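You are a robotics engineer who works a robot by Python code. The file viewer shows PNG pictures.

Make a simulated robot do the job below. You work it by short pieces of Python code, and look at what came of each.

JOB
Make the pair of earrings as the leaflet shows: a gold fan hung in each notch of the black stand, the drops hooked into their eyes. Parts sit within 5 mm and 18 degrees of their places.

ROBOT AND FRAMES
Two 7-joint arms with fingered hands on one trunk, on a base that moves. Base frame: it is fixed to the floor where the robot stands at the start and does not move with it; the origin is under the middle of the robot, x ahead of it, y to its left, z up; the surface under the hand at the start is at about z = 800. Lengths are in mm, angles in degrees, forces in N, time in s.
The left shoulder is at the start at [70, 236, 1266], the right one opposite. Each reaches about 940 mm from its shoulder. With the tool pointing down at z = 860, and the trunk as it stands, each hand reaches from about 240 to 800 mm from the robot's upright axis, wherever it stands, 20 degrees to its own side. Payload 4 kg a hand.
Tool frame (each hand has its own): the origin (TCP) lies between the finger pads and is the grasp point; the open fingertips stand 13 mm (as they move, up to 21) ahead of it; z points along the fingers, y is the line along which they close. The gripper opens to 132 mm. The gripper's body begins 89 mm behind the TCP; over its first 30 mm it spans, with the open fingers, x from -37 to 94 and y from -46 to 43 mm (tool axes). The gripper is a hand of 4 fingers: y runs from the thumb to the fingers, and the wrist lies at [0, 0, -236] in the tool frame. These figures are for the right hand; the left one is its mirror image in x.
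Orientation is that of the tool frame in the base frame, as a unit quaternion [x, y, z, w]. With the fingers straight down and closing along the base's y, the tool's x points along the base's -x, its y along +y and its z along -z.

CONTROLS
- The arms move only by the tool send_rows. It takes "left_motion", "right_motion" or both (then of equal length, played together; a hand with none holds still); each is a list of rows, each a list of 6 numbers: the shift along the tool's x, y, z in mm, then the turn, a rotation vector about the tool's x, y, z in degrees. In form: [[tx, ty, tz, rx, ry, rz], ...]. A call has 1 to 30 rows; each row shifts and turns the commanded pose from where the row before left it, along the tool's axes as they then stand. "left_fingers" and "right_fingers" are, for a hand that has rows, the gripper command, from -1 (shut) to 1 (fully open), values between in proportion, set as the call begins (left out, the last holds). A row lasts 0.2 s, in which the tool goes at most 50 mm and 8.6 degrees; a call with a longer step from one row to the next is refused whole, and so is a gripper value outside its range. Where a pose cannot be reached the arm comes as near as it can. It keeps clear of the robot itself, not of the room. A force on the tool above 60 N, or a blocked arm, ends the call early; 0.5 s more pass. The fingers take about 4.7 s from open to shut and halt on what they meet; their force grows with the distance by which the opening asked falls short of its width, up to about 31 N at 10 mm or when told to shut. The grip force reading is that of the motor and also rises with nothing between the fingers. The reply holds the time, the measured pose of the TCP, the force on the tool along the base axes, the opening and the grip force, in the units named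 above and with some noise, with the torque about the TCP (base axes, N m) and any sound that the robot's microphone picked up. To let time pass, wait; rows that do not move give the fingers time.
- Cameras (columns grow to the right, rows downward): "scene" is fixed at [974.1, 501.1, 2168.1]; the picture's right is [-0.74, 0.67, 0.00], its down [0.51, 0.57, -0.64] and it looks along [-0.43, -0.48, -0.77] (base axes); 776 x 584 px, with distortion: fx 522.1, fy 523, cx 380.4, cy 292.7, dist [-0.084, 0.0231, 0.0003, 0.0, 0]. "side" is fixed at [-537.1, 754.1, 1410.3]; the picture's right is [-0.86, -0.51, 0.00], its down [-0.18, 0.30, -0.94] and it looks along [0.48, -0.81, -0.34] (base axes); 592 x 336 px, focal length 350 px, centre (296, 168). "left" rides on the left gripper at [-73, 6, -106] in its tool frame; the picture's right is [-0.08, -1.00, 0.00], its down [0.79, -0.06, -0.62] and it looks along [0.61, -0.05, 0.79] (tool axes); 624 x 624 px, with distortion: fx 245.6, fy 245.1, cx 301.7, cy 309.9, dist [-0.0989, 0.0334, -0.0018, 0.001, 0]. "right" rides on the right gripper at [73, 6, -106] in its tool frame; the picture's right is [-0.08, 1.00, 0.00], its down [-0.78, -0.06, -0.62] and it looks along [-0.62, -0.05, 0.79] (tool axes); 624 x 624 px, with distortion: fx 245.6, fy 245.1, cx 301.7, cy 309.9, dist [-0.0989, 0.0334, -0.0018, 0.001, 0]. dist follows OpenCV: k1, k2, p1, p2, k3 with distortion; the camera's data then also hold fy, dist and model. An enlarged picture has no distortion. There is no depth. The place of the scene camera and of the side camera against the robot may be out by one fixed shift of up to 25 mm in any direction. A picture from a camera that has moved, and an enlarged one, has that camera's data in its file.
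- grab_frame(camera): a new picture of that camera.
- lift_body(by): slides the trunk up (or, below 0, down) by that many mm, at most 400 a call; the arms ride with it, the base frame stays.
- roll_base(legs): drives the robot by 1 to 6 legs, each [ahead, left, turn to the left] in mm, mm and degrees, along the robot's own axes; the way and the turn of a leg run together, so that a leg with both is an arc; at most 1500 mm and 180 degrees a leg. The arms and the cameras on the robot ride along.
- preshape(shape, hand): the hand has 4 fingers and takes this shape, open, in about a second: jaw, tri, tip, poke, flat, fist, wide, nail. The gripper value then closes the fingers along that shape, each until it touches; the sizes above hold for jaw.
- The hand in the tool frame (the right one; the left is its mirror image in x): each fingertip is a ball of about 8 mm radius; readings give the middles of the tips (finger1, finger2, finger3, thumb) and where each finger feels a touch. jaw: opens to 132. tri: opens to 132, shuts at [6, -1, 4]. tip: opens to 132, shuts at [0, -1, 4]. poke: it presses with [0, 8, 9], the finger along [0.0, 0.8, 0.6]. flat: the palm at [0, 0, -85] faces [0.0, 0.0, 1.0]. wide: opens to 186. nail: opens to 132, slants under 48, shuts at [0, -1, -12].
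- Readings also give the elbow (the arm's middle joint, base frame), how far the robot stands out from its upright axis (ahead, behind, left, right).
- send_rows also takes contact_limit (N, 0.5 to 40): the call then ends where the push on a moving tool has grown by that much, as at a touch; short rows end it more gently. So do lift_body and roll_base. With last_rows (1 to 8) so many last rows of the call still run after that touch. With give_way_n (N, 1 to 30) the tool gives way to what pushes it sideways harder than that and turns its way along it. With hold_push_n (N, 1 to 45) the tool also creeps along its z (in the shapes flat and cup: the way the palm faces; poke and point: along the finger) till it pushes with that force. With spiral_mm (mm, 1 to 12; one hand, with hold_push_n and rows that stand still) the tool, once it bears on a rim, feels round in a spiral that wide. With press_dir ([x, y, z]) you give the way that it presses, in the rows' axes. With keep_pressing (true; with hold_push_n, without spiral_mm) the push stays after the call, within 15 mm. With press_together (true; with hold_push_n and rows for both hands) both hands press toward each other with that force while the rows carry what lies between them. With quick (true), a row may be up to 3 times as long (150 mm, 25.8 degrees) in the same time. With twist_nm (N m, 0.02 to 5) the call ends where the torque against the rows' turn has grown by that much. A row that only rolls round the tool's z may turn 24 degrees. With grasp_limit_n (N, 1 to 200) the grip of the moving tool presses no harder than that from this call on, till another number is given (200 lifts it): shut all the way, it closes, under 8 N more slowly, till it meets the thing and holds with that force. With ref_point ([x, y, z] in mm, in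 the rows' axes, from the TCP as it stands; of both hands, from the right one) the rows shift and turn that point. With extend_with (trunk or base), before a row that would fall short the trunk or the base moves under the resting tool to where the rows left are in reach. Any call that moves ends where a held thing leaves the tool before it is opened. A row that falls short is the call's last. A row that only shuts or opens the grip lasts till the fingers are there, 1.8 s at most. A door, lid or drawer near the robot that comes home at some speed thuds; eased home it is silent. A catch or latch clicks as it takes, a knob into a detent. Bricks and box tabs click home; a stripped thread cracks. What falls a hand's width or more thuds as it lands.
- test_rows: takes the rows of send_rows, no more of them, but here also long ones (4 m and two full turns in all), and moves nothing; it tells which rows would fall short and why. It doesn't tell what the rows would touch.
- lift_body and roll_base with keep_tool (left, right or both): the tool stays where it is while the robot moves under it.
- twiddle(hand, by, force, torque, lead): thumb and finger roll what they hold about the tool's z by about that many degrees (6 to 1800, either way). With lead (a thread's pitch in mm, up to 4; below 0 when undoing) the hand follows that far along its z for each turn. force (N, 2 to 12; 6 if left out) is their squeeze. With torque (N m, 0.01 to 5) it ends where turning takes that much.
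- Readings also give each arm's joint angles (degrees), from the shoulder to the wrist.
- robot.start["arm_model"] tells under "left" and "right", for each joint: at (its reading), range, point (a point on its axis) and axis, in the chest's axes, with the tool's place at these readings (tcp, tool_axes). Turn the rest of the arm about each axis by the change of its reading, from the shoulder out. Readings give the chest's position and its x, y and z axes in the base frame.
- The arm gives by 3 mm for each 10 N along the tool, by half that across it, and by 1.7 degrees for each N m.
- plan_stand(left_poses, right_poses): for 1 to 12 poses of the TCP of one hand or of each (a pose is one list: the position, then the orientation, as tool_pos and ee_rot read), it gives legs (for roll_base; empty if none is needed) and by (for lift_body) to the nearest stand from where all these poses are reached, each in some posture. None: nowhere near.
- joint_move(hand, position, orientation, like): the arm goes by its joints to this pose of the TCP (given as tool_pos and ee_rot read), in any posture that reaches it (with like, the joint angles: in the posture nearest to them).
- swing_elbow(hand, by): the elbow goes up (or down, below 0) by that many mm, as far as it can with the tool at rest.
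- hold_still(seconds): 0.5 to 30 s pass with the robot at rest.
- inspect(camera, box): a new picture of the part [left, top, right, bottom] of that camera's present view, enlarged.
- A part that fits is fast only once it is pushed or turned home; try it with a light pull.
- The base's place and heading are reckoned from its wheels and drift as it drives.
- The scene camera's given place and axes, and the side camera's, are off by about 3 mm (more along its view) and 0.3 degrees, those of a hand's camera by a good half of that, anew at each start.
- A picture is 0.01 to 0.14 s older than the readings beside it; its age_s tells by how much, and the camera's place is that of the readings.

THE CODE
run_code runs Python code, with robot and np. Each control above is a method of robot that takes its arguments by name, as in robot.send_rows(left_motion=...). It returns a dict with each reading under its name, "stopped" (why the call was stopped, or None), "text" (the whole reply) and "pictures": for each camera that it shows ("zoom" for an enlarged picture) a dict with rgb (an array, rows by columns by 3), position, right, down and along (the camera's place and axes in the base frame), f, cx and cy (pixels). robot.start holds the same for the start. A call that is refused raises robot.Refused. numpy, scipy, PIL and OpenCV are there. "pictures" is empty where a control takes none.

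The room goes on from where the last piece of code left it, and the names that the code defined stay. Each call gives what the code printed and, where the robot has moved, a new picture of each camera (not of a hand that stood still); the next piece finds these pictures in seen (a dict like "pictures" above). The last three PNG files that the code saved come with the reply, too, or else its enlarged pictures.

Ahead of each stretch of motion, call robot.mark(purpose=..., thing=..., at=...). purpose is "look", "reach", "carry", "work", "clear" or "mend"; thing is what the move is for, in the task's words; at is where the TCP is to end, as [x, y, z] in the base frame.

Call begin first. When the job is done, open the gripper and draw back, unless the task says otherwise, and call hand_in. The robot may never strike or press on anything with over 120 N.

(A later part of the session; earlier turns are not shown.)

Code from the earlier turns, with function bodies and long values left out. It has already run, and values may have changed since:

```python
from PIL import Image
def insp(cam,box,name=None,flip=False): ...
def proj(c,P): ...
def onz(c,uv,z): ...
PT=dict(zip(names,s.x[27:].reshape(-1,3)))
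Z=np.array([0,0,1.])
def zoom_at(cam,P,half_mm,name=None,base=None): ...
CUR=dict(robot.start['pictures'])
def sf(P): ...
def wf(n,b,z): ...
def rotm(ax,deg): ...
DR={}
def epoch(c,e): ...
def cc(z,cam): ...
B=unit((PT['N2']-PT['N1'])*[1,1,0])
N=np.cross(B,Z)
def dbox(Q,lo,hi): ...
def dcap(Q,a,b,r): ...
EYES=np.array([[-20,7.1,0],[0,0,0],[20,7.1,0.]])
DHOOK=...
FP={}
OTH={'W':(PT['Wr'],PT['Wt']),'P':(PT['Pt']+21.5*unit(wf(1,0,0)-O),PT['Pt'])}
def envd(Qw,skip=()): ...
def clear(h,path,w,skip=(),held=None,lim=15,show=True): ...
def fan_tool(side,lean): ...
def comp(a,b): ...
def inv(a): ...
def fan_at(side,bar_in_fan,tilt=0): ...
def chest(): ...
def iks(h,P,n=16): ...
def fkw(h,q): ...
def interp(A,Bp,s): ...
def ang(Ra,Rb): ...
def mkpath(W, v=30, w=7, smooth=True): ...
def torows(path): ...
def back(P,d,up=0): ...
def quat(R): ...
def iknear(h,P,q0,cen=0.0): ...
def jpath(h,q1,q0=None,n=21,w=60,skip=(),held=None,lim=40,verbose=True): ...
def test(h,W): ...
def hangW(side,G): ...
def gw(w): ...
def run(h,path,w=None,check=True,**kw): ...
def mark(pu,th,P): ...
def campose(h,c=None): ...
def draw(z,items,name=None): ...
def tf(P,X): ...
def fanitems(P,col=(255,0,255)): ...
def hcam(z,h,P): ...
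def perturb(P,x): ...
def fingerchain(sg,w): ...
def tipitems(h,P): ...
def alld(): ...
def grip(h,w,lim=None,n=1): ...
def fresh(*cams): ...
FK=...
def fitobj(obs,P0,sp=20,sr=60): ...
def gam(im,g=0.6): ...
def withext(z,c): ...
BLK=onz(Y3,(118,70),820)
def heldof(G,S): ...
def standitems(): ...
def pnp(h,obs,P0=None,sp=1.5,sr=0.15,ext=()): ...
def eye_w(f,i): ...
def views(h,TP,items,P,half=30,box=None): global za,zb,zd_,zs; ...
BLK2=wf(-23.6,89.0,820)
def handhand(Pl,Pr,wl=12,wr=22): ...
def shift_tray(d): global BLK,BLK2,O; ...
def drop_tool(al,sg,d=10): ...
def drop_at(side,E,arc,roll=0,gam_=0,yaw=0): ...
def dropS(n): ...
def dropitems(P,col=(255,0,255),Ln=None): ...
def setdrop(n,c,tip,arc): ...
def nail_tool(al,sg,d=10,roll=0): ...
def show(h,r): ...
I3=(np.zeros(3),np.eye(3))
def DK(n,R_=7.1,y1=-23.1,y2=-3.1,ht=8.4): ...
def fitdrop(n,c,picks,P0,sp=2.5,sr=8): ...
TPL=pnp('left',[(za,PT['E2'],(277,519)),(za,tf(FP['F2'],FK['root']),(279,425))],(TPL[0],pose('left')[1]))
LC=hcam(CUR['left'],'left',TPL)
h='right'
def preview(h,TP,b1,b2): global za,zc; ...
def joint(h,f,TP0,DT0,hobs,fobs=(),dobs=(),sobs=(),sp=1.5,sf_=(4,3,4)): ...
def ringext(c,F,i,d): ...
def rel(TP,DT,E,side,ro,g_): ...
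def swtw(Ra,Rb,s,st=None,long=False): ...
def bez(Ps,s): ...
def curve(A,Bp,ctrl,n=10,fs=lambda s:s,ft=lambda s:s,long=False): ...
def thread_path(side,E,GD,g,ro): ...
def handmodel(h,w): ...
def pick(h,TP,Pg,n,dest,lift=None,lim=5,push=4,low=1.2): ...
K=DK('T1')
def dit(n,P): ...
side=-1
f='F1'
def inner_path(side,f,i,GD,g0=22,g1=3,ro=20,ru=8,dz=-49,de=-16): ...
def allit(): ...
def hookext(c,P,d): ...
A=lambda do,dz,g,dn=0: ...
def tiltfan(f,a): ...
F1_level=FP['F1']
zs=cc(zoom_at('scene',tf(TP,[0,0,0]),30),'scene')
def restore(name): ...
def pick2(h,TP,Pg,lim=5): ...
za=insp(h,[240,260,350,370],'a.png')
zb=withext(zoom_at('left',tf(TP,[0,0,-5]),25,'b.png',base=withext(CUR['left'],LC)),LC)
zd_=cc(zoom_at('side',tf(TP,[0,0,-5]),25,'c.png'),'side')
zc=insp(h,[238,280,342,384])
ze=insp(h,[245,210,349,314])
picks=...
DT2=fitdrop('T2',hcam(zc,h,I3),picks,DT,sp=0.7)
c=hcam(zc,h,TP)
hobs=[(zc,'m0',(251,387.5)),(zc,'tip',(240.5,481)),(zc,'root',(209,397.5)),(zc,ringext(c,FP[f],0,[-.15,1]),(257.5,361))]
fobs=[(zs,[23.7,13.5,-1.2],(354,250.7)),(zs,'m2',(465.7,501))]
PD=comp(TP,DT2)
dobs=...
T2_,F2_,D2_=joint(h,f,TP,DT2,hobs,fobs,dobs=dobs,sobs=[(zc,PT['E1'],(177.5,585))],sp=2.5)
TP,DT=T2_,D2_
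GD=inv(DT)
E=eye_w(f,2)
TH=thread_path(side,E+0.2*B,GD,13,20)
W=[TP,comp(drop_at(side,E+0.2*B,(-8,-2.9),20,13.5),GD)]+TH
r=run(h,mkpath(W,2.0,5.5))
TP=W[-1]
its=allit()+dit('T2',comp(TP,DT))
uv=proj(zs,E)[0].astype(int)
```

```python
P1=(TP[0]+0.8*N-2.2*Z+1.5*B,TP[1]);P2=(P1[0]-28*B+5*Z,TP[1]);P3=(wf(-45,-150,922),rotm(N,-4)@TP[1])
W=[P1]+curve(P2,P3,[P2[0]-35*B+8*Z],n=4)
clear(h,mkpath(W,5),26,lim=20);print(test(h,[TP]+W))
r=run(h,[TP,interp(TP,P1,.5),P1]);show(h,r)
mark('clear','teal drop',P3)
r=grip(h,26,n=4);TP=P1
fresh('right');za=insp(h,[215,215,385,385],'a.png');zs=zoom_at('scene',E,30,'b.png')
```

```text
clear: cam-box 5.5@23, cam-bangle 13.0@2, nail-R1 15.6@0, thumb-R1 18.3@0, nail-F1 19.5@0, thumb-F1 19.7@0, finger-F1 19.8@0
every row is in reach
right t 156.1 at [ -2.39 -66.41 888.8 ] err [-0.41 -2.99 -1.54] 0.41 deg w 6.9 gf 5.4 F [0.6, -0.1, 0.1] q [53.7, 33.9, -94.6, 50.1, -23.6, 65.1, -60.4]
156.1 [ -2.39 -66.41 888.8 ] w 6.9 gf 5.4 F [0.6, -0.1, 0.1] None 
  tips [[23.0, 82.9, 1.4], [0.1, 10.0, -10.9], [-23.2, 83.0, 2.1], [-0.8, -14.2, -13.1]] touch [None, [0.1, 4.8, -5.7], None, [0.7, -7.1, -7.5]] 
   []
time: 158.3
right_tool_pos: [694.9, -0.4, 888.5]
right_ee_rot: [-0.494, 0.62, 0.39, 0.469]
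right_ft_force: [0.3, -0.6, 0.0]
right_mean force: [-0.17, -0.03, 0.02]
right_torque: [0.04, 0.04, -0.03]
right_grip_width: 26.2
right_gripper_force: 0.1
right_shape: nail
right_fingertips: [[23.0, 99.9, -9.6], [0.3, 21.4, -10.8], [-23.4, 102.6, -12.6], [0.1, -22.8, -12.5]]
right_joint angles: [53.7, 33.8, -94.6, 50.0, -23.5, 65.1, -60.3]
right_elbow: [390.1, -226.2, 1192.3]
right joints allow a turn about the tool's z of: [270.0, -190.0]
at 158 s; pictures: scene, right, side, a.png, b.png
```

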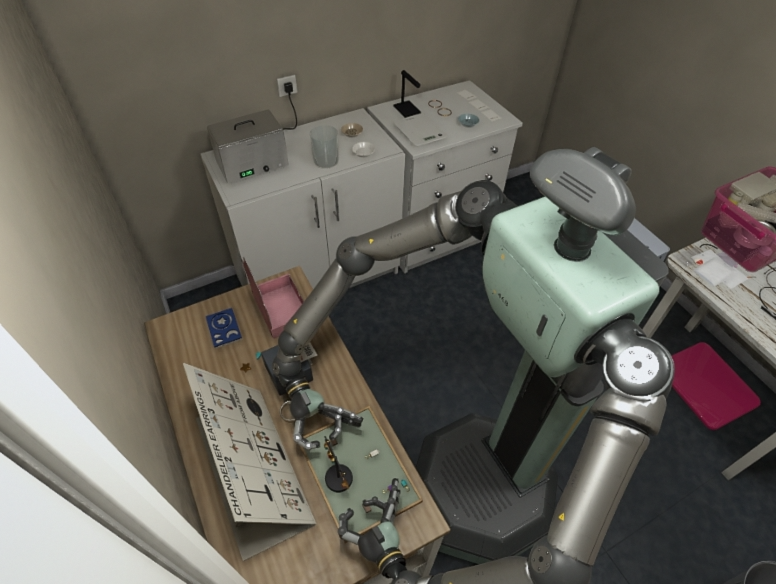

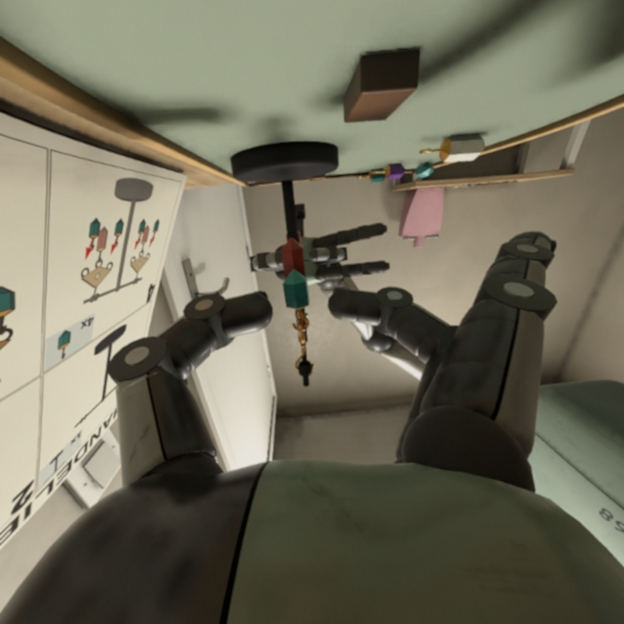

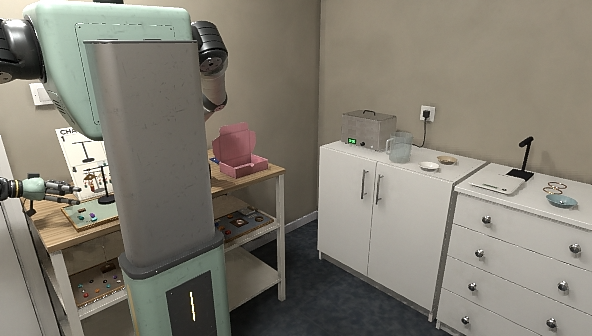

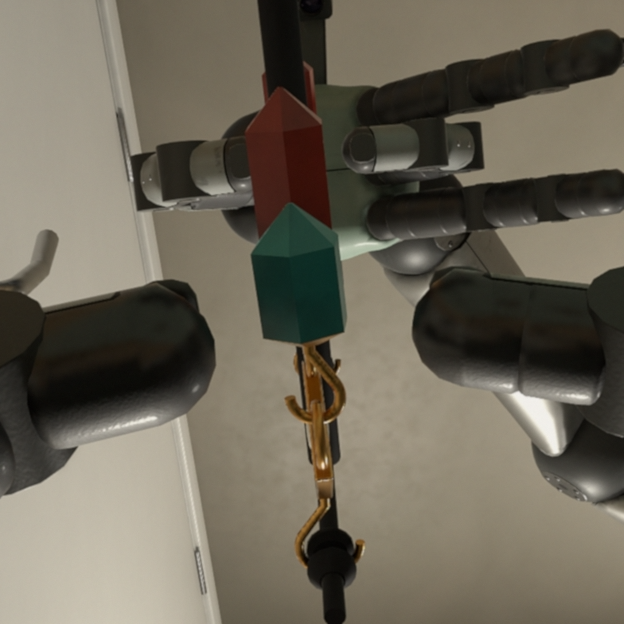

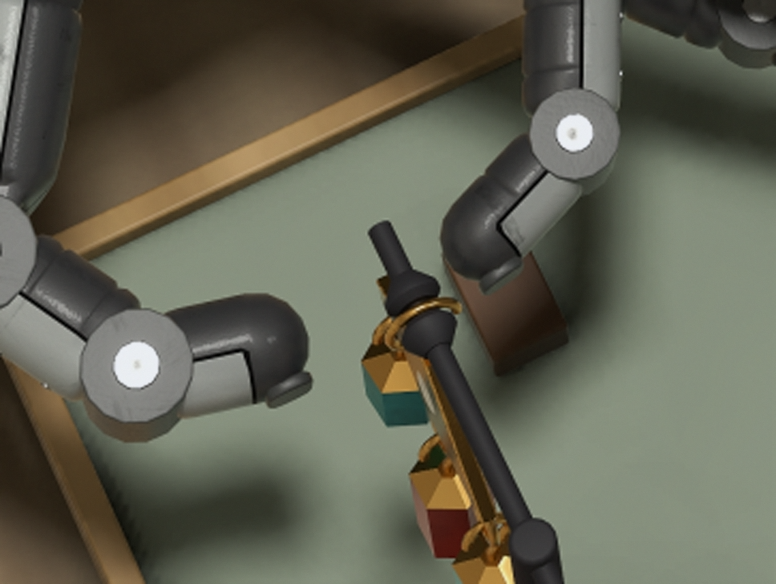

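```python
FP['F1']=F1_level
for n,i in(('T1',0),('R1',1),('T2',2)): DR[n]=drop_at(-1,eye_w('F1',i),(0,-7))
P2=(P1[0]-24*B+6*Z,TP[1]);P3=(wf(-50,-128,925),rotm(N,-4)@TP[1])
W=[P1]+curve(P2,P3,[P2[0]-28*B+10*Z],n=4)
c1_=clear(h,mkpath(W,5),26,lim=25)
r=run(h,mkpath(W,[9,14,16,16,16],4));TPR=P3
fresh('right','left')
its=allit()+[('dots',[PT['Wt'],PT['Wr'],PT['Pt'],PT['Pr'],BLK,BLK2])]
za=insp(h,[130,150,420,440]);Image.fromarray(gam(draw(hcam(za,h,TPR),its),0.8)).save('a.png')
zs=cc(zoom_at('scene',wf(-115,100,818),45),'scene');draw(zs,its,'b.png')
zd_=cc(zoom_at('side',wf(-115,100,818),35),'side');draw(zd_,its,'c.png')
print(OTH.keys(),[sf(p) for p in OTH['P']],sf(PT['Pr']),sf(PT['Pt']))
```

```text
clear: nail-T2 7.0@0, thumb-T2 7.7@0, finger-T2 9.9@0, cam-bangle 13.3@1, nail-F1 17.7@1, thumb-F1 18.3@0, nail-R1 19.6@0, finger-F1 20.0@0, thumb-R1 22.4@0, finger-R1 24.9@0
right t 160.6 at [ -49.56 -132.02  923.8 ] err [ 0.44 -4.02 -1.2 ] 0.22 deg w 26.2 gf 0.0 F [-0.6, -1.3, -0.8] q [56.0, 50.8, -94.9, 70.8, -26.7, 58.0, -61.5]
Traceback (most recent call last):
  File "code115", line 8, in <module>
    its=allit()+[('dots',[PT['Wt'],PT['Wr'],PT['Pt'],PT['Pr'],BLK,BLK2])]
                                                     ~~^^^^^^
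KeyError: 'Pr'
at 161 s; pictures: scene, right, side
```

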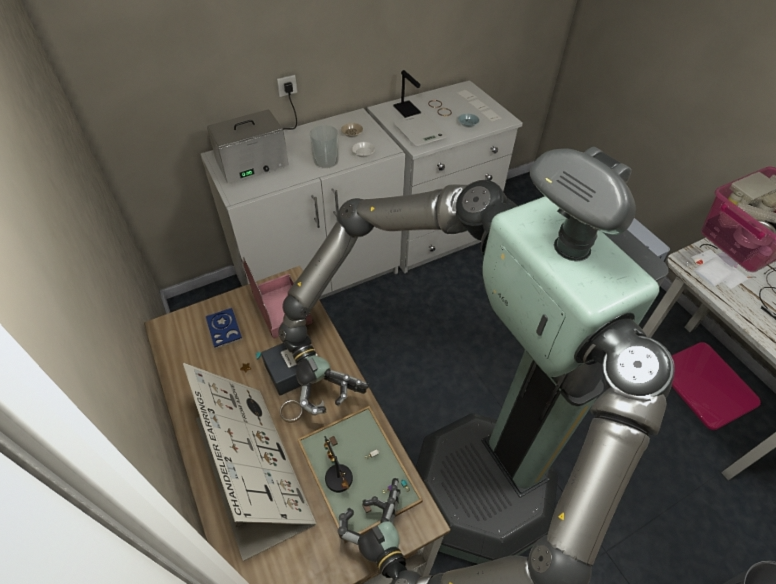

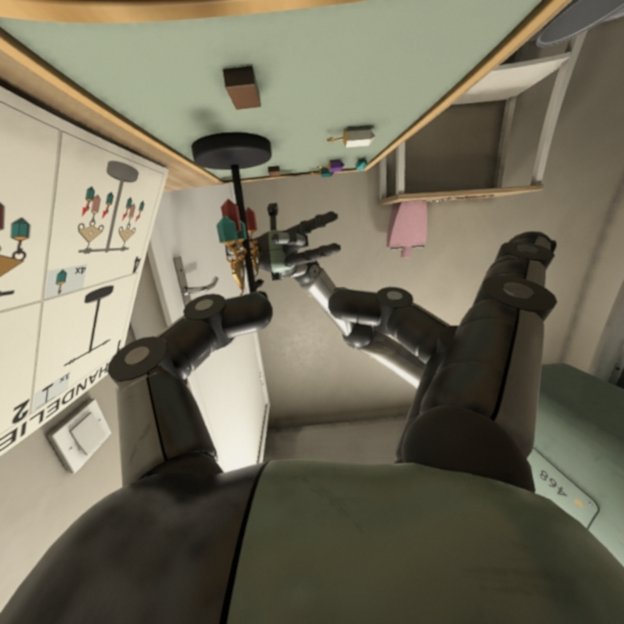

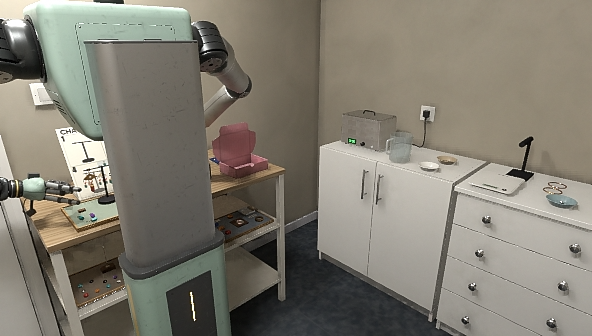

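```python
print([sf(p) for p in OTH['P']],sf(PT['Pt']))
rimd=[wf(-158.3,b,816) for b in range(40,144,8)]+[wf(n,143.5,816) for n in range(-158,-40,8)]
its=allit()+[('dots',[PT['Wt'],PT['Wr'],*OTH['P'],BLK,BLK2]),('dots',rimd,(255,0,0))]
za=insp(h,[200,120,390,310]);Image.fromarray(gam(draw(hcam(za,h,TPR),its),0.8)).resize((1248,1248),Image.BICUBIC).save('a.png')
zs=cc(zoom_at('scene',wf(-115,100,818),45),'scene');draw(zs,its,'b.png')
zd_=cc(zoom_at('side',wf(-115,100,818),35),'side');draw(zd_,its,'c.png')
```

```text
[array([-98.43,  84.76, 818.16]), array([-119.93,   84.76,  818.16])] [-119.93   84.76  818.16]
at 161 s; pictures: a.png, b.png, c.png
```

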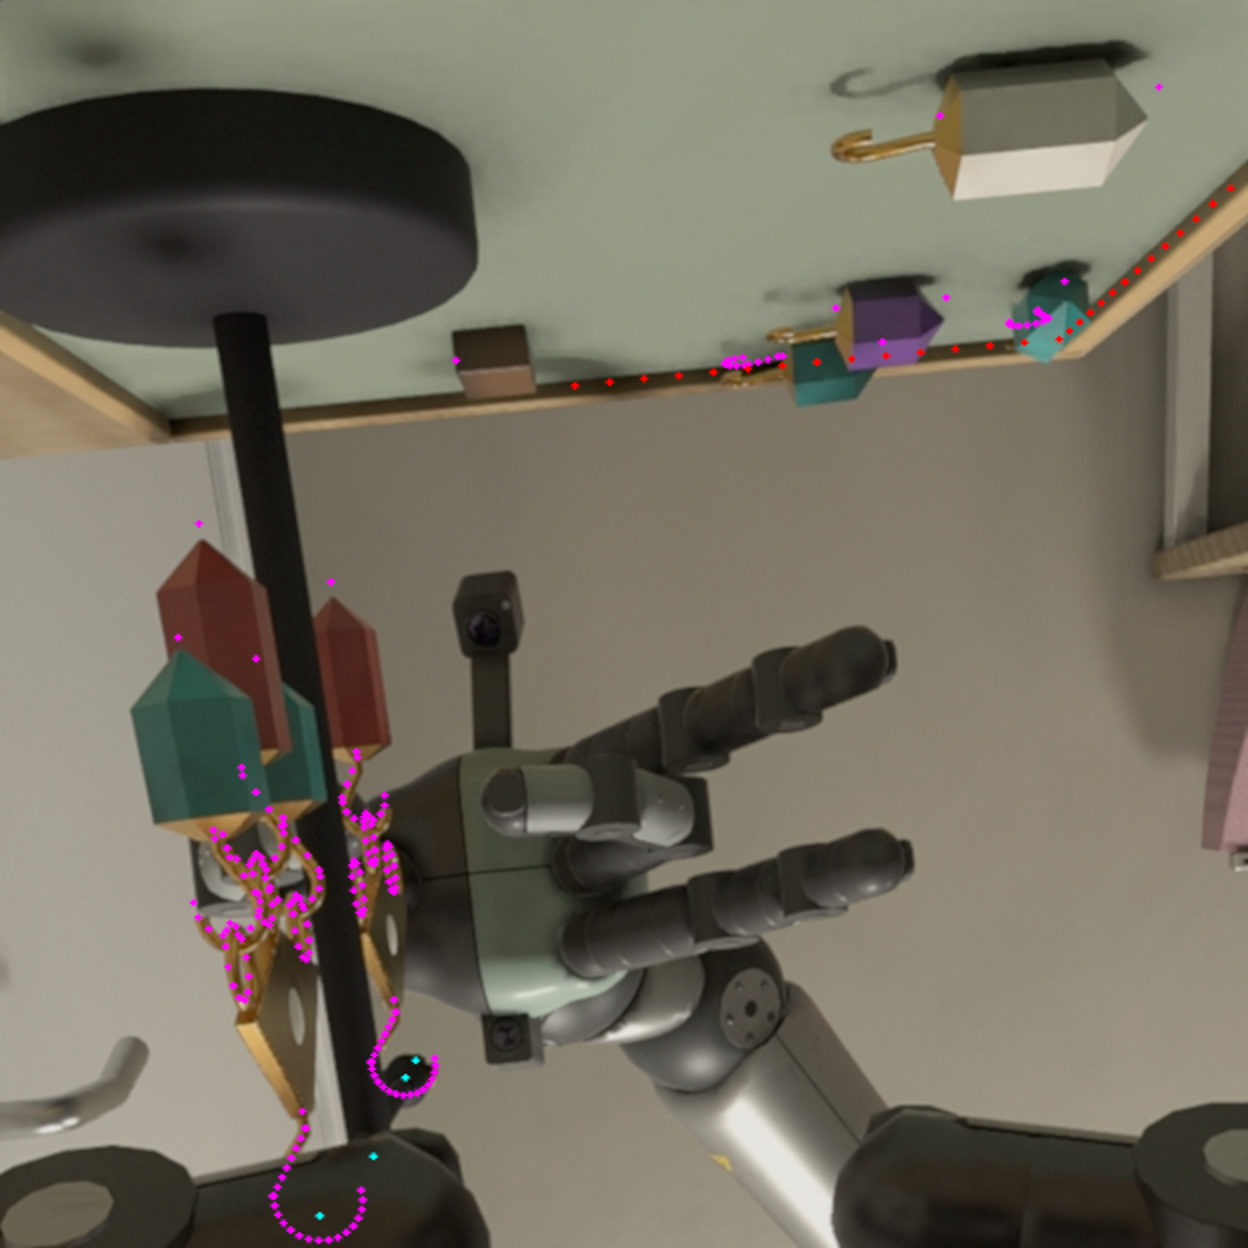

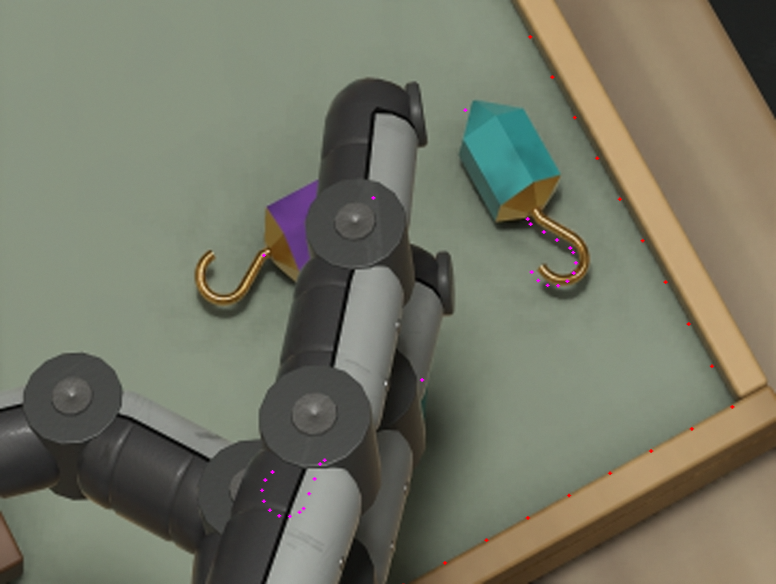

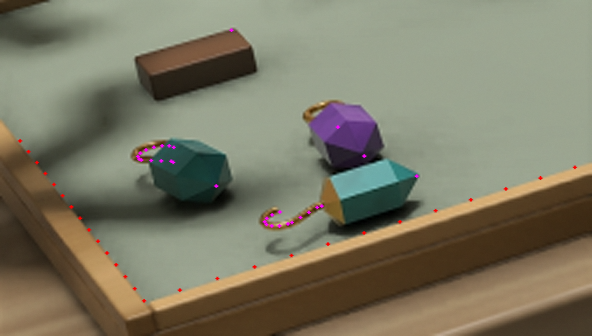

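```python
TPR=pnp('right',[(za,PT['E2'],(417/2,1066/2)),(za,tf(FP['F1'],FK['m0']),(247/2,1020/2)),(za,DR['R2'][0],(357/2,757/2)),(za,OTH['P'][0],(836/2,331/2)),(za,PT['Pt'],(943/2,320/2)),(za,PT['Wr'],(934/2,139/2)),(za,PT['Wt'],(1147/2,117/2))],TPR,sp=2.5,sr=0.6)
RC=hcam(CUR['right'],'right',TPR)
print(sf(onz(zs,(474,100),818.6)),sf(onz(zs,(533,210),818.6)),sf(onz(zd_,(419,176),818.6)),sf(onz(zd_,(324,205),818.6)))
print('P',sf(onz(zs,(270,250),818.6)),sf(onz(zs,(221,279),818.6)),sf(onz(zd_,(358,141),818.6)))
print('T4 tip',sf(onz(zd_,(206,181),818.6)),sf(PT['T4t']))
print('rim',[sf(onz(zs,uv,816)).round(1) for uv in[(520,0),(740,396),(420,584)]])
its=allit()+[('dots',[PT['Wt'],PT['Wr'],*OTH['P'],BLK,BLK2]),('dots',rimd,(255,0,0))]
zb=withext(zoom_at('left',wf(-110,105,818),35,base=withext(CUR['left'],LC)),LC);Image.fromarray(gam(draw(zb,its),0.7)).save('a.png')
zd_=cc(zoom_at('side',wf(-115,100,818),35),'side');Image.fromarray(gam(zd_['rgb'][60:280,100:460],0.8)).resize((1080,660),Image.BICUBIC).save('b.png')
```

```text
pnp right dNBZ [-0.19 -3.45 -0.36] [-0.63 -0.11  0.02] res [-0.3  0.1 -0.5 -0.4  1.2  1.5 -0.7 -0.8 -0.2 -0.3  0.2  1.3  0.6 -0.4] sd [0.61 0.67 0.52]
[-143.62   78.12  818.6 ] [-143.48   99.55  818.6 ] [-142.11   78.46  818.6 ] [-142.07   99.81  818.6 ]
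P [-99.77  84.69 818.6 ] [-89.95  85.18 818.6 ] [-111.48   83.61  818.6 ]
T4 tip [-108.31  116.97  818.6 ] [-112.35  115.96  818.46]
rim [array([-159.9,   65.5,  816. ]), array([-160.1,  142.6,  816. ]), array([-96.6, 144.7, 816. ])]
at 161 s; pictures: a.png, b.png
```

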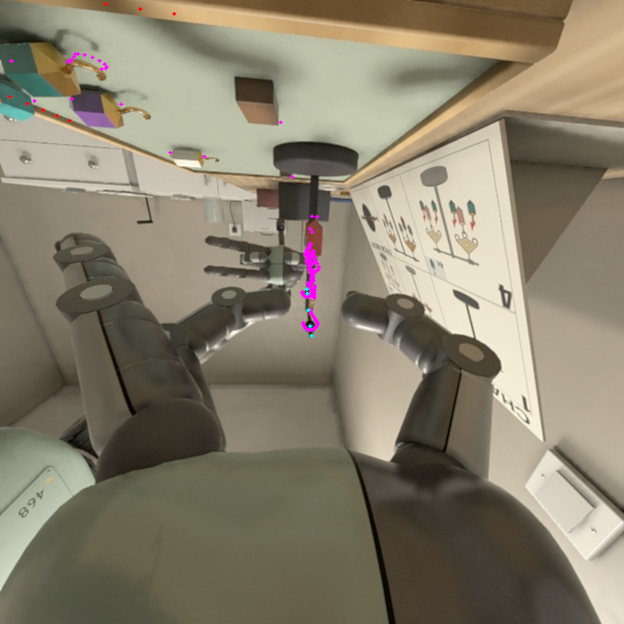

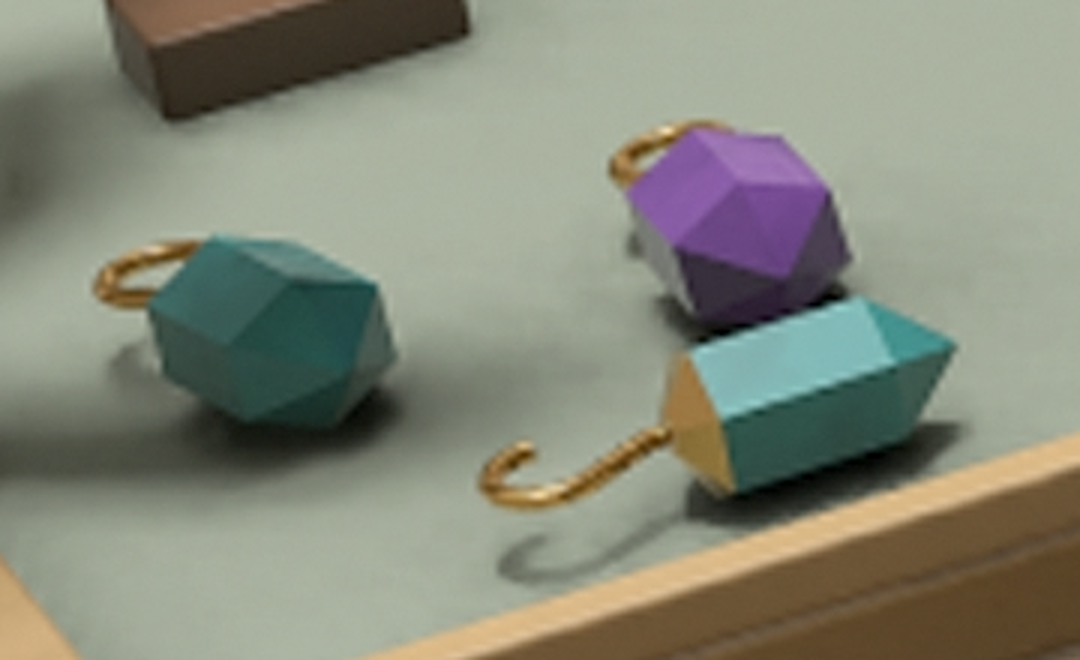

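```python
h='left';side=1;f='F2';TP=TPL
p,R=DR['T3'];print(sf(p));DR['T3']=(wf(-142,99.6,818.6),np.column_stack([N,B,Z]))
def gpose(n,sg,d,yaw,roll,dz,off=0,al=0):
    G=nail_tool(0,sg,d,roll);c0=np.array([0,-d,0]);Ry=rotm([0,0,1],yaw)@rotm([1,0,0],al)
    G=(c0+Ry@(G[0]-c0)+[off,0,dz],Ry@G[1]);return comp(DR[n],G),G
def sc(n,P,w):
    o=clear(h,[P],w,lim=30,show=False);g=lambda e:min([v[0] for k,v in o.items() if k[1]==e]+[30])
    return g('rim'),g('P'),g(n),g('floor')
for n in('T4','T3'):
    print(n)
    for d,yaw,roll,dz,off in([(9.3,0,0,2.5,0),(8,0,0,2.5,-1),(7.5,8,0,2.5,-1),(7.5,-8,0,2.5,-1),(8,0,-3,3,-1),(8,8,-3,3,-1),(8,12,0,3,-1)] if n=='T4' else [(9.3,0,0,4.5,0),(7.5,0,0,4.5,0),(7.5,12,0,4.5,0),(7.5,-12,0,4.5,0),(7.5,15,2,4,0),(7.5,20,3,3.5,0),(7.5,20,3,3.5,1),(7,15,2,4,1)]):
        P,G=gpose(n,-1,d,yaw,roll,dz,off);M=handmodel(h,7)['nail'];zz=tf(P,M[[2,7],:3])[:,2]-0.6-811.7
        print((d,yaw,roll,dz,off),'rim,P,self,floor',np.round(sc(n,P,20),1),'nail h finger/thumb',zz.round(1))
```

```text
[-141.88  100.37  818.6 ]
T4
(9.3, 0, 0, 2.5, 0) rim,P,self,floor [ 0.4 -4.1  3.4  2.8] nail h finger/thumb [2.8 2.4]
(8, 0, 0, 2.5, -1) rim,P,self,floor [ 0.  -4.3  2.6  2.8] nail h finger/thumb [2.8 2.4]
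(7.5, 8, 0, 2.5, -1) rim,P,self,floor [ 0.3 -4.2  2.6  2.8] nail h finger/thumb [2.8 2.4]
(7.5, -8, 0, 2.5, -1) rim,P,self,floor [-0.1 -4.1  2.5  2.8] nail h finger/thumb [2.8 2.4]
(8, 0, -3, 3, -1) rim,P,self,floor [-0.5 -2.   3.1  3. ] nail h finger/thumb [3.  3.3]
(8, 8, -3, 3, -1) rim,P,self,floor [-0.4 -2.   3.   3. ] nail h finger/thumb [3.  3.3]
(8, 12, 0, 3, -1) rim,P,self,floor [ 0.9 -3.1  2.6  3.3] nail h finger/thumb [3.3 2.9]
T3
(9.3, 0, 0, 4.5, 0) rim,P,self,floor [ 0.7 -4.7  4.   4.8] nail h finger/thumb [4.8 4.4]
(7.5, 0, 0, 4.5, 0) rim,P,self,floor [ 0.7 -3.7  4.   4.8] nail h finger/thumb [4.8 4.4]
(7.5, 12, 0, 4.5, 0) rim,P,self,floor [0.7 0.3 3.6 4.8] nail h finger/thumb [4.8 4.4]
(7.5, -12, 0, 4.5, 0) rim,P,self,floor [ 0.7 -6.   3.9  4.8] nail h finger/thumb [4.8 4.4]
(7.5, 15, 2, 4, 0) rim,P,self,floor [0.8 0.7 3.4 3.8] nail h finger/thumb [4.5 3.6]
(7.5, 20, 3, 3.5, 0) rim,P,self,floor [0.6 2.2 2.9 3.1] nail h finger/thumb [4.1 3. ]
(7.5, 20, 3, 3.5, 1) rim,P,self,floor [0.6 1.9 2.  3.1] nail h finger/thumb [4.1 3. ]
(7, 15, 2, 4, 1) rim,P,self,floor [0.8 0.8 2.5 3.8] nail h finger/thumb [4.5 3.6]
at 161 s; pictures: none, as the robot has not moved
```

```python
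PP=(wf(-98.4,84.8,818.6),np.column_stack([-B,N,Z]))
_envd0=globals().get('_envd0',envd)
def envd(Qw,skip=()):
    D=_envd0(Qw,skip)
    if 'P' in D:
        l=(Qw-PP[0])@PP[1];d=np.c_[np.hypot(l[:,0],l[:,2])-7,np.abs(l[:,1]+9)-7.5]
        cyl=np.linalg.norm(np.maximum(d,0),axis=1)+np.minimum(d.max(1),0)
        D['P']=np.min([cyl,dcap(l,[0,-7,0],[0,-14.5,0],7),np.linalg.norm(l[:,None]-DHOOK[None],axis=2).min(1)-0.9],0)
    return D
def rep(n,prm,w=20):
    P,G=gpose(n,-1,*prm);M=handmodel(h,7)['nail'];zz=tf(P,M[[2,7],:3])[:,2]-0.6-811.7
    print(n,prm,'rim,P,self,floor',np.round(sc(n,P,w),1),'nail h finger/thumb',zz.round(1));return P,G
for prm in[(9.3,0,-3,4,0),(8.5,8,-3,4,0),(8.5,14,-3,4,0),(8.5,20,-2,3.5,0),(8.5,25,0,3.2,0),(8.5,20,-2,3.5,1),(8.5,20,-1,3.5,1),(8.5,16,-3,4,1)]: rep('T4',prm)
for prm in[(8.5,22,3,3.8,0),(8.5,25,4,3.6,0),(8.5,25,2,4,0),(8.5,28,4,3.6,0),(8,22,0,4.6,0)]: rep('T3',prm,21)
Pg,G=gpose('T4',-1,8.5,18,-2,3.7,0.5);Ph=(Pg[0]+20*Z,Pg[1])
C=curve(TPL,Ph,[wf(-40,135,915),wf(-100,120,890)],n=6)
clear(h,mkpath(C,5,2),24,lim=25)
GD=inv((np.array([-9.5,-2.2,-7.5]),inv(nail_tool(0,-1,9.3,0))[1]))
IP=inner_path(1,'F2',2,GD,22,1,20,8,-49)
C2=curve(Ph,IP[0],[wf(-110,125,910),wf(-90,160,915)],n=8)
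clear(h,mkpath(C2+IP[1:]+thread_path(1,eye_w('F2',2),GD,1,20),5,2),6,skip=('T4',),lim=20)
print(test(h,C+[Pg]+C2+IP[1:]+thread_path(1,eye_w('F2',2),GD,1,20)))
```

```text
T4 (9.3, 0, -3, 4, 0) rim,P,self,floor [ 0.6 -2.3  3.5  4. ] nail h finger/thumb [4.  4.3]
T4 (8.5, 8, -3, 4, 0) rim,P,self,floor [0.8 0.9 3.3 4. ] nail h finger/thumb [4.  4.3]
T4 (8.5, 14, -3, 4, 0) rim,P,self,floor [1.  1.3 3.  4. ] nail h finger/thumb [4.  4.3]
T4 (8.5, 20, -2, 3.5, 0) rim,P,self,floor [1.2 1.3 2.4 3.8] nail h finger/thumb [3.6 3.6]
T4 (8.5, 25, 0, 3.2, 0) rim,P,self,floor [2.2 1.7 2.1 3.5] nail h finger/thumb [3.5 3.1]
T4 (8.5, 20, -2, 3.5, 1) rim,P,self,floor [1.5 1.  1.5 3.8] nail h finger/thumb [3.6 3.6]
T4 (8.5, 20, -1, 3.5, 1) rim,P,self,floor [1.9 0.6 1.6 4. ] nail h finger/thumb [3.7 3.5]
T4 (8.5, 16, -3, 4, 1) rim,P,self,floor [1.3 1.2 1.9 4. ] nail h finger/thumb [4.  4.3]
T3 (8.5, 22, 3, 3.8, 0) rim,P,self,floor [0.9 1.7 3.3 3.4] nail h finger/thumb [4.4 3.3]
T3 (8.5, 25, 4, 3.6, 0) rim,P,self,floor [1.  2.7 3.1 2.9] nail h finger/thumb [4.3 3. ]
T3 (8.5, 25, 2, 4, 0) rim,P,self,floor [0.8 3.1 3.  3.8] nail h finger/thumb [4.5 3.6]
T3 (8.5, 28, 4, 3.6, 0) rim,P,self,floor [1.  3.9 2.8 2.9] nail h finger/thumb [4.3 3. ]
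T3 (8, 22, 0, 4.6, 0) rim,P,self,floor [0.8 3.  3.2 4.9] nail h finger/thumb [4.9 4.5]
  clear: nail-T4 13.7@50, finger-T4 15.8@50, nail-P 17.4@50, thumb-P 17.5@50, thumb-T4 18.5@50, finger-rim 20.4@50, nail-rim 21.7@50, nail-floor 23.9@50, finger-floor 23.9@50
  clear: spare-leaflet -11.6@81, thumb-R2 0.7@78, finger-R2 3.6@96, spare-table 3.9@72, thumb-F2 4.3@94, nail-F2 8.1@94, finger-F2 11.4@96, block-rim 12.7@78, nail-R2 13.5@76, thumb-post 14.1@87, nail-sbase 14.1@81, finger-sbase 14.2@81, nail-post 14.3@87, palm-F2 15.7@82, spare-rim 15.9@56, thumb-sbase 16.1@81, block-floor 17.4@78, finger-post 17.6@96, thumb-P 18.7@0, block-blocks 18.8@101
left hand would fall short: row 15, 16, 17, 18, 24 (row 15: joint 3, 7 at its end (1 is at the shoulder); short by 30.0 mm and 15.0 degrees; another posture of the arm reaches the last pose; with extend_with the robot looks for a place from which the rows are in reach)
at 161 s; pictures: scene, side
```

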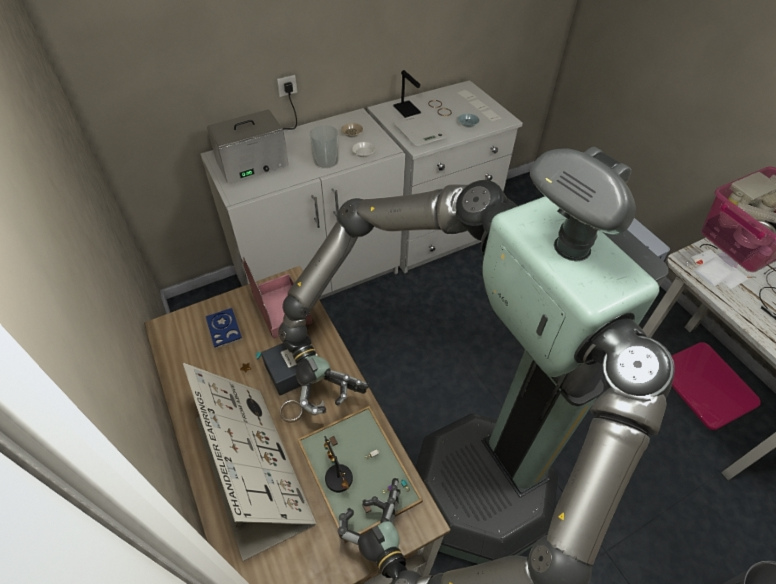

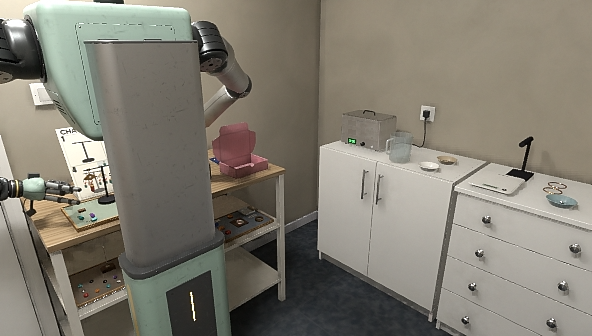

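```python
print([j['range'] for j in robot.start['arm_model']['left']['joints']] if 'joints' in robot.start['arm_model']['left'] else robot.start['arm_model']['left'].keys())
E=eye_w('F2',2)
def AL(dn,do,dz,ro_,g,GD_=None,E_=None,yaw=0): return comp(drop_at(1,(E if E_ is None else E_)+dn*N+do*B+dz*Z,(0,0),ro_,g,yaw),GD if GD_ is None else GD_)
def lpath(g0=22,ru=-4,dz=-49,dn=-16,ro=15,g1=1):
    return [AL(dn-3,60,dz+17,ru,g0+6),AL(dn,42,dz,ru,g0),AL(dn,-6,dz,ru,g0),AL(0,-7,-34,3,g0*.65),AL(8,-4,-14,ro*.7,g0*.25),comp(drop_at(1,E-1*B,(-10,-3),ro,g1),GD)]
HELD=heldof(GD,dropS('T4'))
for kw in[{},dict(ru=0),dict(ru=4,g0=24),dict(ro=20)]:
    IP=lpath(**kw);TH=thread_path(1,E,GD,1,kw.get('ro',15));print(kw)
    clear(h,mkpath(IP+TH,4,2),6,skip=('T4',),held=HELD,lim=14)
    for lg in(False,True):
        C2=curve(Ph,IP[0],[wf(-110,125,910),wf(-90,160,915)],n=8,long=lg)
        print('   ',lg,test(h,C+[Pg]+C2+IP[1:]+TH))
for P in(Pg,IP[1],IP[-1],TH[-1]):
    S=iks(h,P,30);print([np.round(s[0] if isinstance(s,tuple) else s).astype(int).tolist() for s in S][:14])
```

```text
dict_keys(['at', 'range', 'point', 'axis', 'slides', 'tcp', 'tool_axes'])
{}
  clear: held-F2 1.1@35, thumb-R2 2.8@31, finger-R2 3.2@16, thumb-F2 4.8@34, held-R2 5.0@13, nail-F2 8.8@35, spare-leaflet 10.6@25, held-sbase 10.7@19, held-post 11.2@25, finger-F2 11.7@36, nail-R2 12.1@13, nail-post 12.3@27, block-rim 13.0@15, nail-sbase 13.9@18
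    False left hand would fall short: row 14, 15, 16, 17, 18, 19, 20, 25 (row 14: joint 3, 7 at its end (1 is at the shoulder); short by 8.0 mm and 8.0 degrees; another posture of the arm reaches the last pose; with extend_with the robot looks for a place from which the rows are in reach)
    True every row is in reach
{'ru': 0}
  clear: held-F2 1.2@35, thumb-R2 2.8@31, finger-R2 4.1@16, thumb-F2 4.8@34, held-R2 5.0@13, nail-F2 8.7@35, spare-leaflet 10.6@25, held-sbase 10.6@19, spare-rim 11.1@19, held-post 11.2@25, finger-F2 11.7@36, nail-post 12.3@27, nail-R2 12.9@13, block-rim 12.9@15
    False left hand would fall short: row 14, 15, 16, 17, 18, 19, 20, 25 (row 14: joint 3, 7 at its end (1 is at the shoulder); short by 4.0 mm and 5.0 degrees; another posture of the arm reaches the last pose; with extend_with the robot looks for a place from which the rows are in reach)
    True every row is in reach
{'ru': 4, 'g0': 24}
  clear: held-F2 1.1@36, thumb-R2 2.6@32, finger-R2 4.5@37, thumb-F2 4.8@35, held-R2 5.0@13, spare-rim 6.0@10, nail-F2 8.8@36, spare-floor 9.7@12, spare-table 10.2@8, spare-leaflet 10.9@25, held-sbase 11.1@19, held-post 11.6@26, finger-F2 11.7@37, cam-bar 12.4@20, nail-post 12.5@28, nail-R2 13.7@13
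    False left hand would fall short: row 15, 16, 17, 18, 19, 20, 25 (row 15: joint 3, 7 at its end (1 is at the shoulder); short by 24.0 mm and 17.0 degrees; another posture of the arm reaches the last pose; with extend_with the robot looks for a place from which the rows are in reach)
    True every row is in reach
{'ro': 20}
  clear: held-F2 1.0@37, finger-R2 3.2@15, thumb-R2 3.3@32, thumb-F2 4.9@35, held-R2 5.0@13, nail-F2 8.1@36, spare-leaflet 10.7@25, held-sbase 10.7@19, held-post 11.2@25, finger-F2 11.4@38, nail-R2 12.1@13, nail-post 12.3@28, block-rim 13.0@15, nail-sbase 13.9@18
    False left hand would fall short: row 14, 15, 16, 17, 18, 19, 20, 25 (row 14: joint 3, 7 at its end (1 is at the shoulder); short by 8.0 mm and 8.0 degrees; another posture of the arm reaches the last pose; with extend_with the robot looks for a place from which the rows are in reach)
    True every row is in reach
[29, 27, 26, 26, 26, 25, 24, 24, 23, 21, 20, 20, 20, 19]
[52, 51, 51, 51, 49, 49, 49, 47, 43, 43, 43, 39, 36, 30]
[32, 31, 31, 30, 29, 28, 28, 26, 22, 20, 19, 19, 18, 11]
[36, 35, 35, 35, 35, 34, 32, 31, 29, 24, 20]
at 161 s; pictures: scene, side
```

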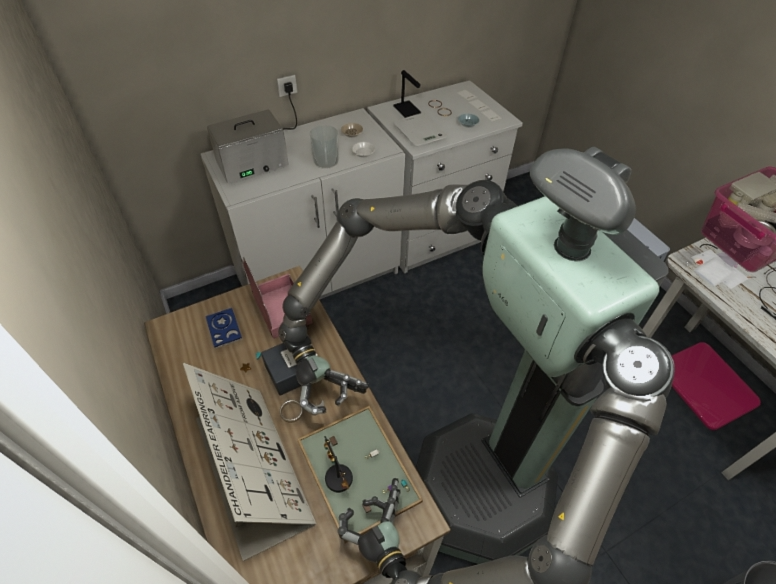

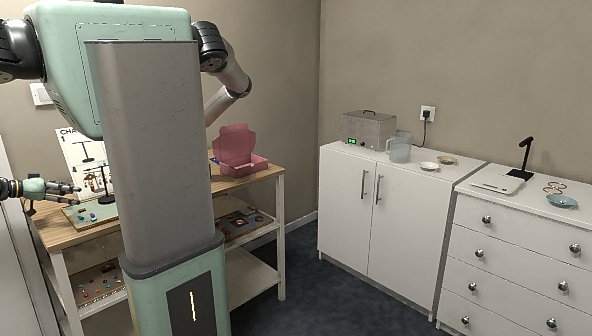

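```python
def rep(n,sg,prm,w=20):
    P,G=gpose(n,sg,*prm);M=handmodel(h,7)['nail'];zz=tf(P,M[[2,7],:3])[:,2]-0.6-811.7
    print(n,prm,'rim,P,self,floor',np.round(sc(n,P,w),1),'nail h finger/thumb',zz.round(1));return P,G
for prm in[(8.5,8,1,4,0),(8.5,14,1,4,0),(8.5,14,0,4,0),(8.5,20,0,3.7,0),(8.5,20,-1,3.7,0),(8.5,25,-2,3.5,0),(8.5,25,-1,3.5,0),(8.5,20,0,3.7,.5)]: rep('T4',1,prm,21)
Pg,G=gpose('T4',1,8.5,20,0,3.7,0);Ph=(Pg[0]+18*Z,Pg[1])
clear(h,[Pg],21,lim=14);clear(h,[Pg],7,lim=14,skip=('T4',))
C=curve(TPL,Ph,[wf(-30,140,925),wf(-100,125,900)],n=6)
clear(h,mkpath(C,5,2),24,lim=25)
GDo=inv((np.array([9.0,-2.0,-7.5]),inv(nail_tool(0,1,9.3,0))[1]));Eo=eye_w('F2',0)
Pp=AL(11,3,-5,20,14,GDo,Eo);Pa=AL(12,28,-9,14,18,GDo,Eo)
C2=curve(Ph,Pa,[wf(-100,120,890),wf(-30,135,905)],n=6)
clear(h,mkpath(C2+[Pp]+thread_path(1,Eo,GDo,14,20),5,2),6,skip=('T4',),lim=20)
print(test(h,C+[Pg]+C2+[Pp]+thread_path(1,Eo,GDo,14,20)),min(handhand(P,TPR) for P in C+C2))
```

```text
T4 (8.5, 8, 1, 4, 0) rim,P,self,floor [1.4 0.1 4.2 4.1] nail h finger/thumb [4.4 3.8]
T4 (8.5, 14, 1, 4, 0) rim,P,self,floor [1.5 0.6 3.9 4.1] nail h finger/thumb [4.4 3.8]
T4 (8.5, 14, 0, 4, 0) rim,P,self,floor [2.  0.1 4.  4.3] nail h finger/thumb [4.3 3.9]
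T4 (8.5, 20, 0, 3.7, 0) rim,P,self,floor [2.  1.  3.4 4. ] nail h finger/thumb [4.  3.6]
T4 (8.5, 20, -1, 3.7, 0) rim,P,self,floor [2.5 0.6 3.5 3.4] nail h finger/thumb [3.9 3.7]
T4 (8.5, 25, -2, 3.5, 0) rim,P,self,floor [3.  1.6 3.1 1.4] nail h finger/thumb [3.6 3.6]
T4 (8.5, 25, -1, 3.5, 0) rim,P,self,floor [2.5 2.  3.  3.2] nail h finger/thumb [3.7 3.5]
T4 (8.5, 20, 0, 3.7, 0.5) rim,P,self,floor [2.1 0.8 2.9 4. ] nail h finger/thumb [4.  3.6]
  clear: finger-P 1.0@0, thumb-rim 2.0@0, thumb-T4 3.4@0, finger-T4 3.8@0, spare-sbase 3.9@0, nail-floor 4.0@0, nail-T4 4.1@0, finger-floor 4.6@0, thumb-floor 5.1@0, spare-floor 5.2@0, nail-rim 10.2@0, nail-P 12.2@0
  clear: spare-floor -3.2@0, finger-P 2.5@0, thumb-rim 3.2@0, nail-floor 4.0@0, finger-floor 4.6@0, thumb-floor 5.1@0, spare-table 7.1@0
  clear: spare-sbase 12.4@72, nail-T4 12.4@72, finger-T4 15.4@72, thumb-T4 15.6@72, finger-P 15.9@72, nail-P 16.7@72, spare-R2 18.5@71, thumb-rim 19.3@72, nail-rim 19.7@72, nail-floor 22.0@72, finger-floor 22.6@72, thumb-floor 23.1@72, spare-floor 23.2@72
  clear: finger-F2 6.3@71, nail-F2 8.4@71, thumb-F2 10.2@73, nail-R2 14.1@74, spare-floor 14.8@0, thumb-R2 15.8@73, finger-R2 16.8@71, finger-P 17.5@0, spare-sbase 18.2@0
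every row is in reach 150.298931451653
at 161 s; pictures: scene, side
```

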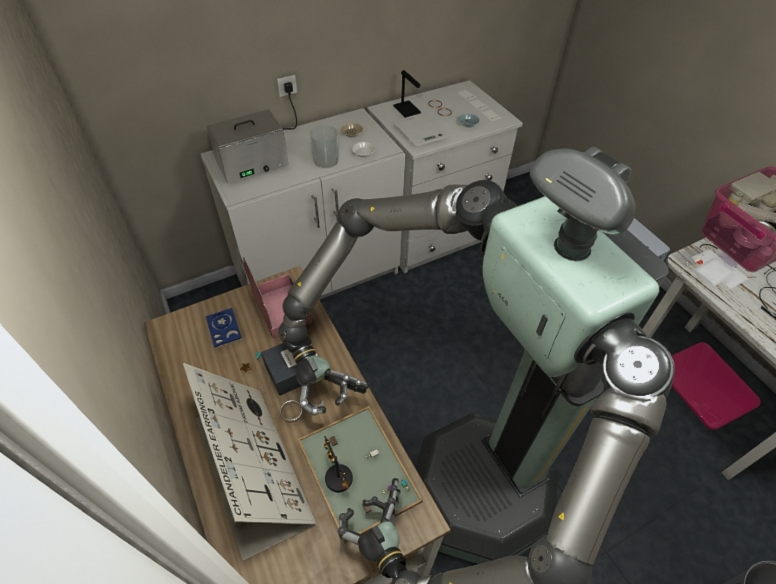

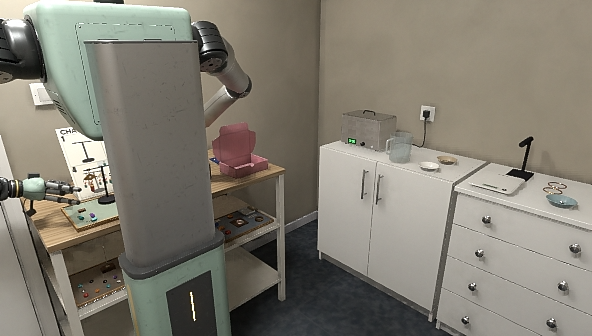

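```python
F2_level=FP['F2'];DRs=dict(DR)
tiltfan('F2',-5.8);print([sf(eye_w('F2',i)).round(1) for i in range(3)])
DR['R2']=drop_at(1,eye_w('F2',1),(0,-7));DR['T4']=drop_at(1,eye_w('F2',0),(0,-7));E=eye_w('F2',2)
IP=lpath(ru=0,dz=-51,ro=18);IP[0]=AL(-19,72,-38,0,28);IP[1]=AL(-16,50,-51,0,22);TH=thread_path(1,E,GD,1,18)
clear(h,mkpath(IP+TH,4,2),6,skip=('T3',),held=HELD,lim=12)
Pg3,G3=gpose('T3',-1,8.5,25,3,3.8);Ph3=(Pg3[0]+18*Z,Pg3[1]);clear(h,[Pg3],21,lim=12)
C3=curve(Ph3,IP[0],[wf(-135,105,905),wf(-100,165,915)],n=8)
clear(h,mkpath(C3,5,2),6,skip=('T3',),held=HELD,lim=20)
ok=test(h,curve(TPL,Ph3,[wf(-90,130,900)],n=4)+[Pg3]+C3+IP[1:]+TH);print(ok)
FP['F2']=F2_level;DR.update(DRs)
Pg,G=rep('T4',1,(8.5,16,2,4.2,0),21);Ph=(Pg[0]+17*Z,Pg[1]);clear(h,[Pg],21,lim=14)
C=curve(TPL,Ph,[wf(-30,140,925),wf(-105,130,900)],n=6)
c1_=clear(h,mkpath(C,5,2),24,lim=25)
```

```text
[array([ -0. ,  60.8, 911.9]), array([  0. ,  40.1, 906.8]), array([  0. ,  21. , 915.9])]
  clear: held-F2 0.9@39, thumb-R2 2.6@34, finger-R2 4.0@18, thumb-F2 4.6@38, held-R2 5.0@15, held-post 7.1@28, nail-post 8.3@31, nail-F2 8.3@38, finger-F2 9.7@40, held-sbase 10.8@20, thumb-post 10.9@34, spare-rim 11.3@9, cam-bar 11.4@22, finger-post 11.5@25, spare-leaflet 11.8@28
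  clear: finger-rim 0.9@0, nail-rim 1.2@0, thumb-P 2.9@0, finger-T3 3.0@0, nail-floor 3.4@0, thumb-T3 3.6@0, thumb-floor 4.1@0, nail-T3 4.2@0, finger-floor 5.6@0, nail-P 9.2@0
  clear: spare-bar 10.8@64, thumb-P 14.9@0, spare-F2 15.7@66, nail-P 19.2@0, finger-rim 19.2@0, held-P 19.4@0, nail-rim 19.8@0
every row is in reach
T4 (8.5, 16, 2, 4.2, 0) rim,P,self,floor [1.4 1.5 3.7 4. ] nail h finger/thumb [4.7 3.8]
  clear: thumb-rim 1.4@0, finger-P 1.5@0, thumb-T4 3.7@0, spare-sbase 3.7@0, nail-floor 4.0@0, nail-T4 4.2@0, finger-T4 4.2@0, thumb-floor 4.9@0, finger-floor 5.7@0, spare-floor 9.3@0, nail-rim 10.4@0, nail-P 11.6@0
  clear: nail-T4 11.7@69, spare-sbase 14.7@69, thumb-T4 14.9@69, finger-P 15.1@69, finger-T4 15.6@69, nail-P 16.2@69, thumb-rim 17.9@69, nail-rim 18.8@69, nail-floor 21.0@69, thumb-floor 21.8@69, spare-R2 22.3@69, finger-floor 22.8@69
at 161 s; pictures: scene, side
```

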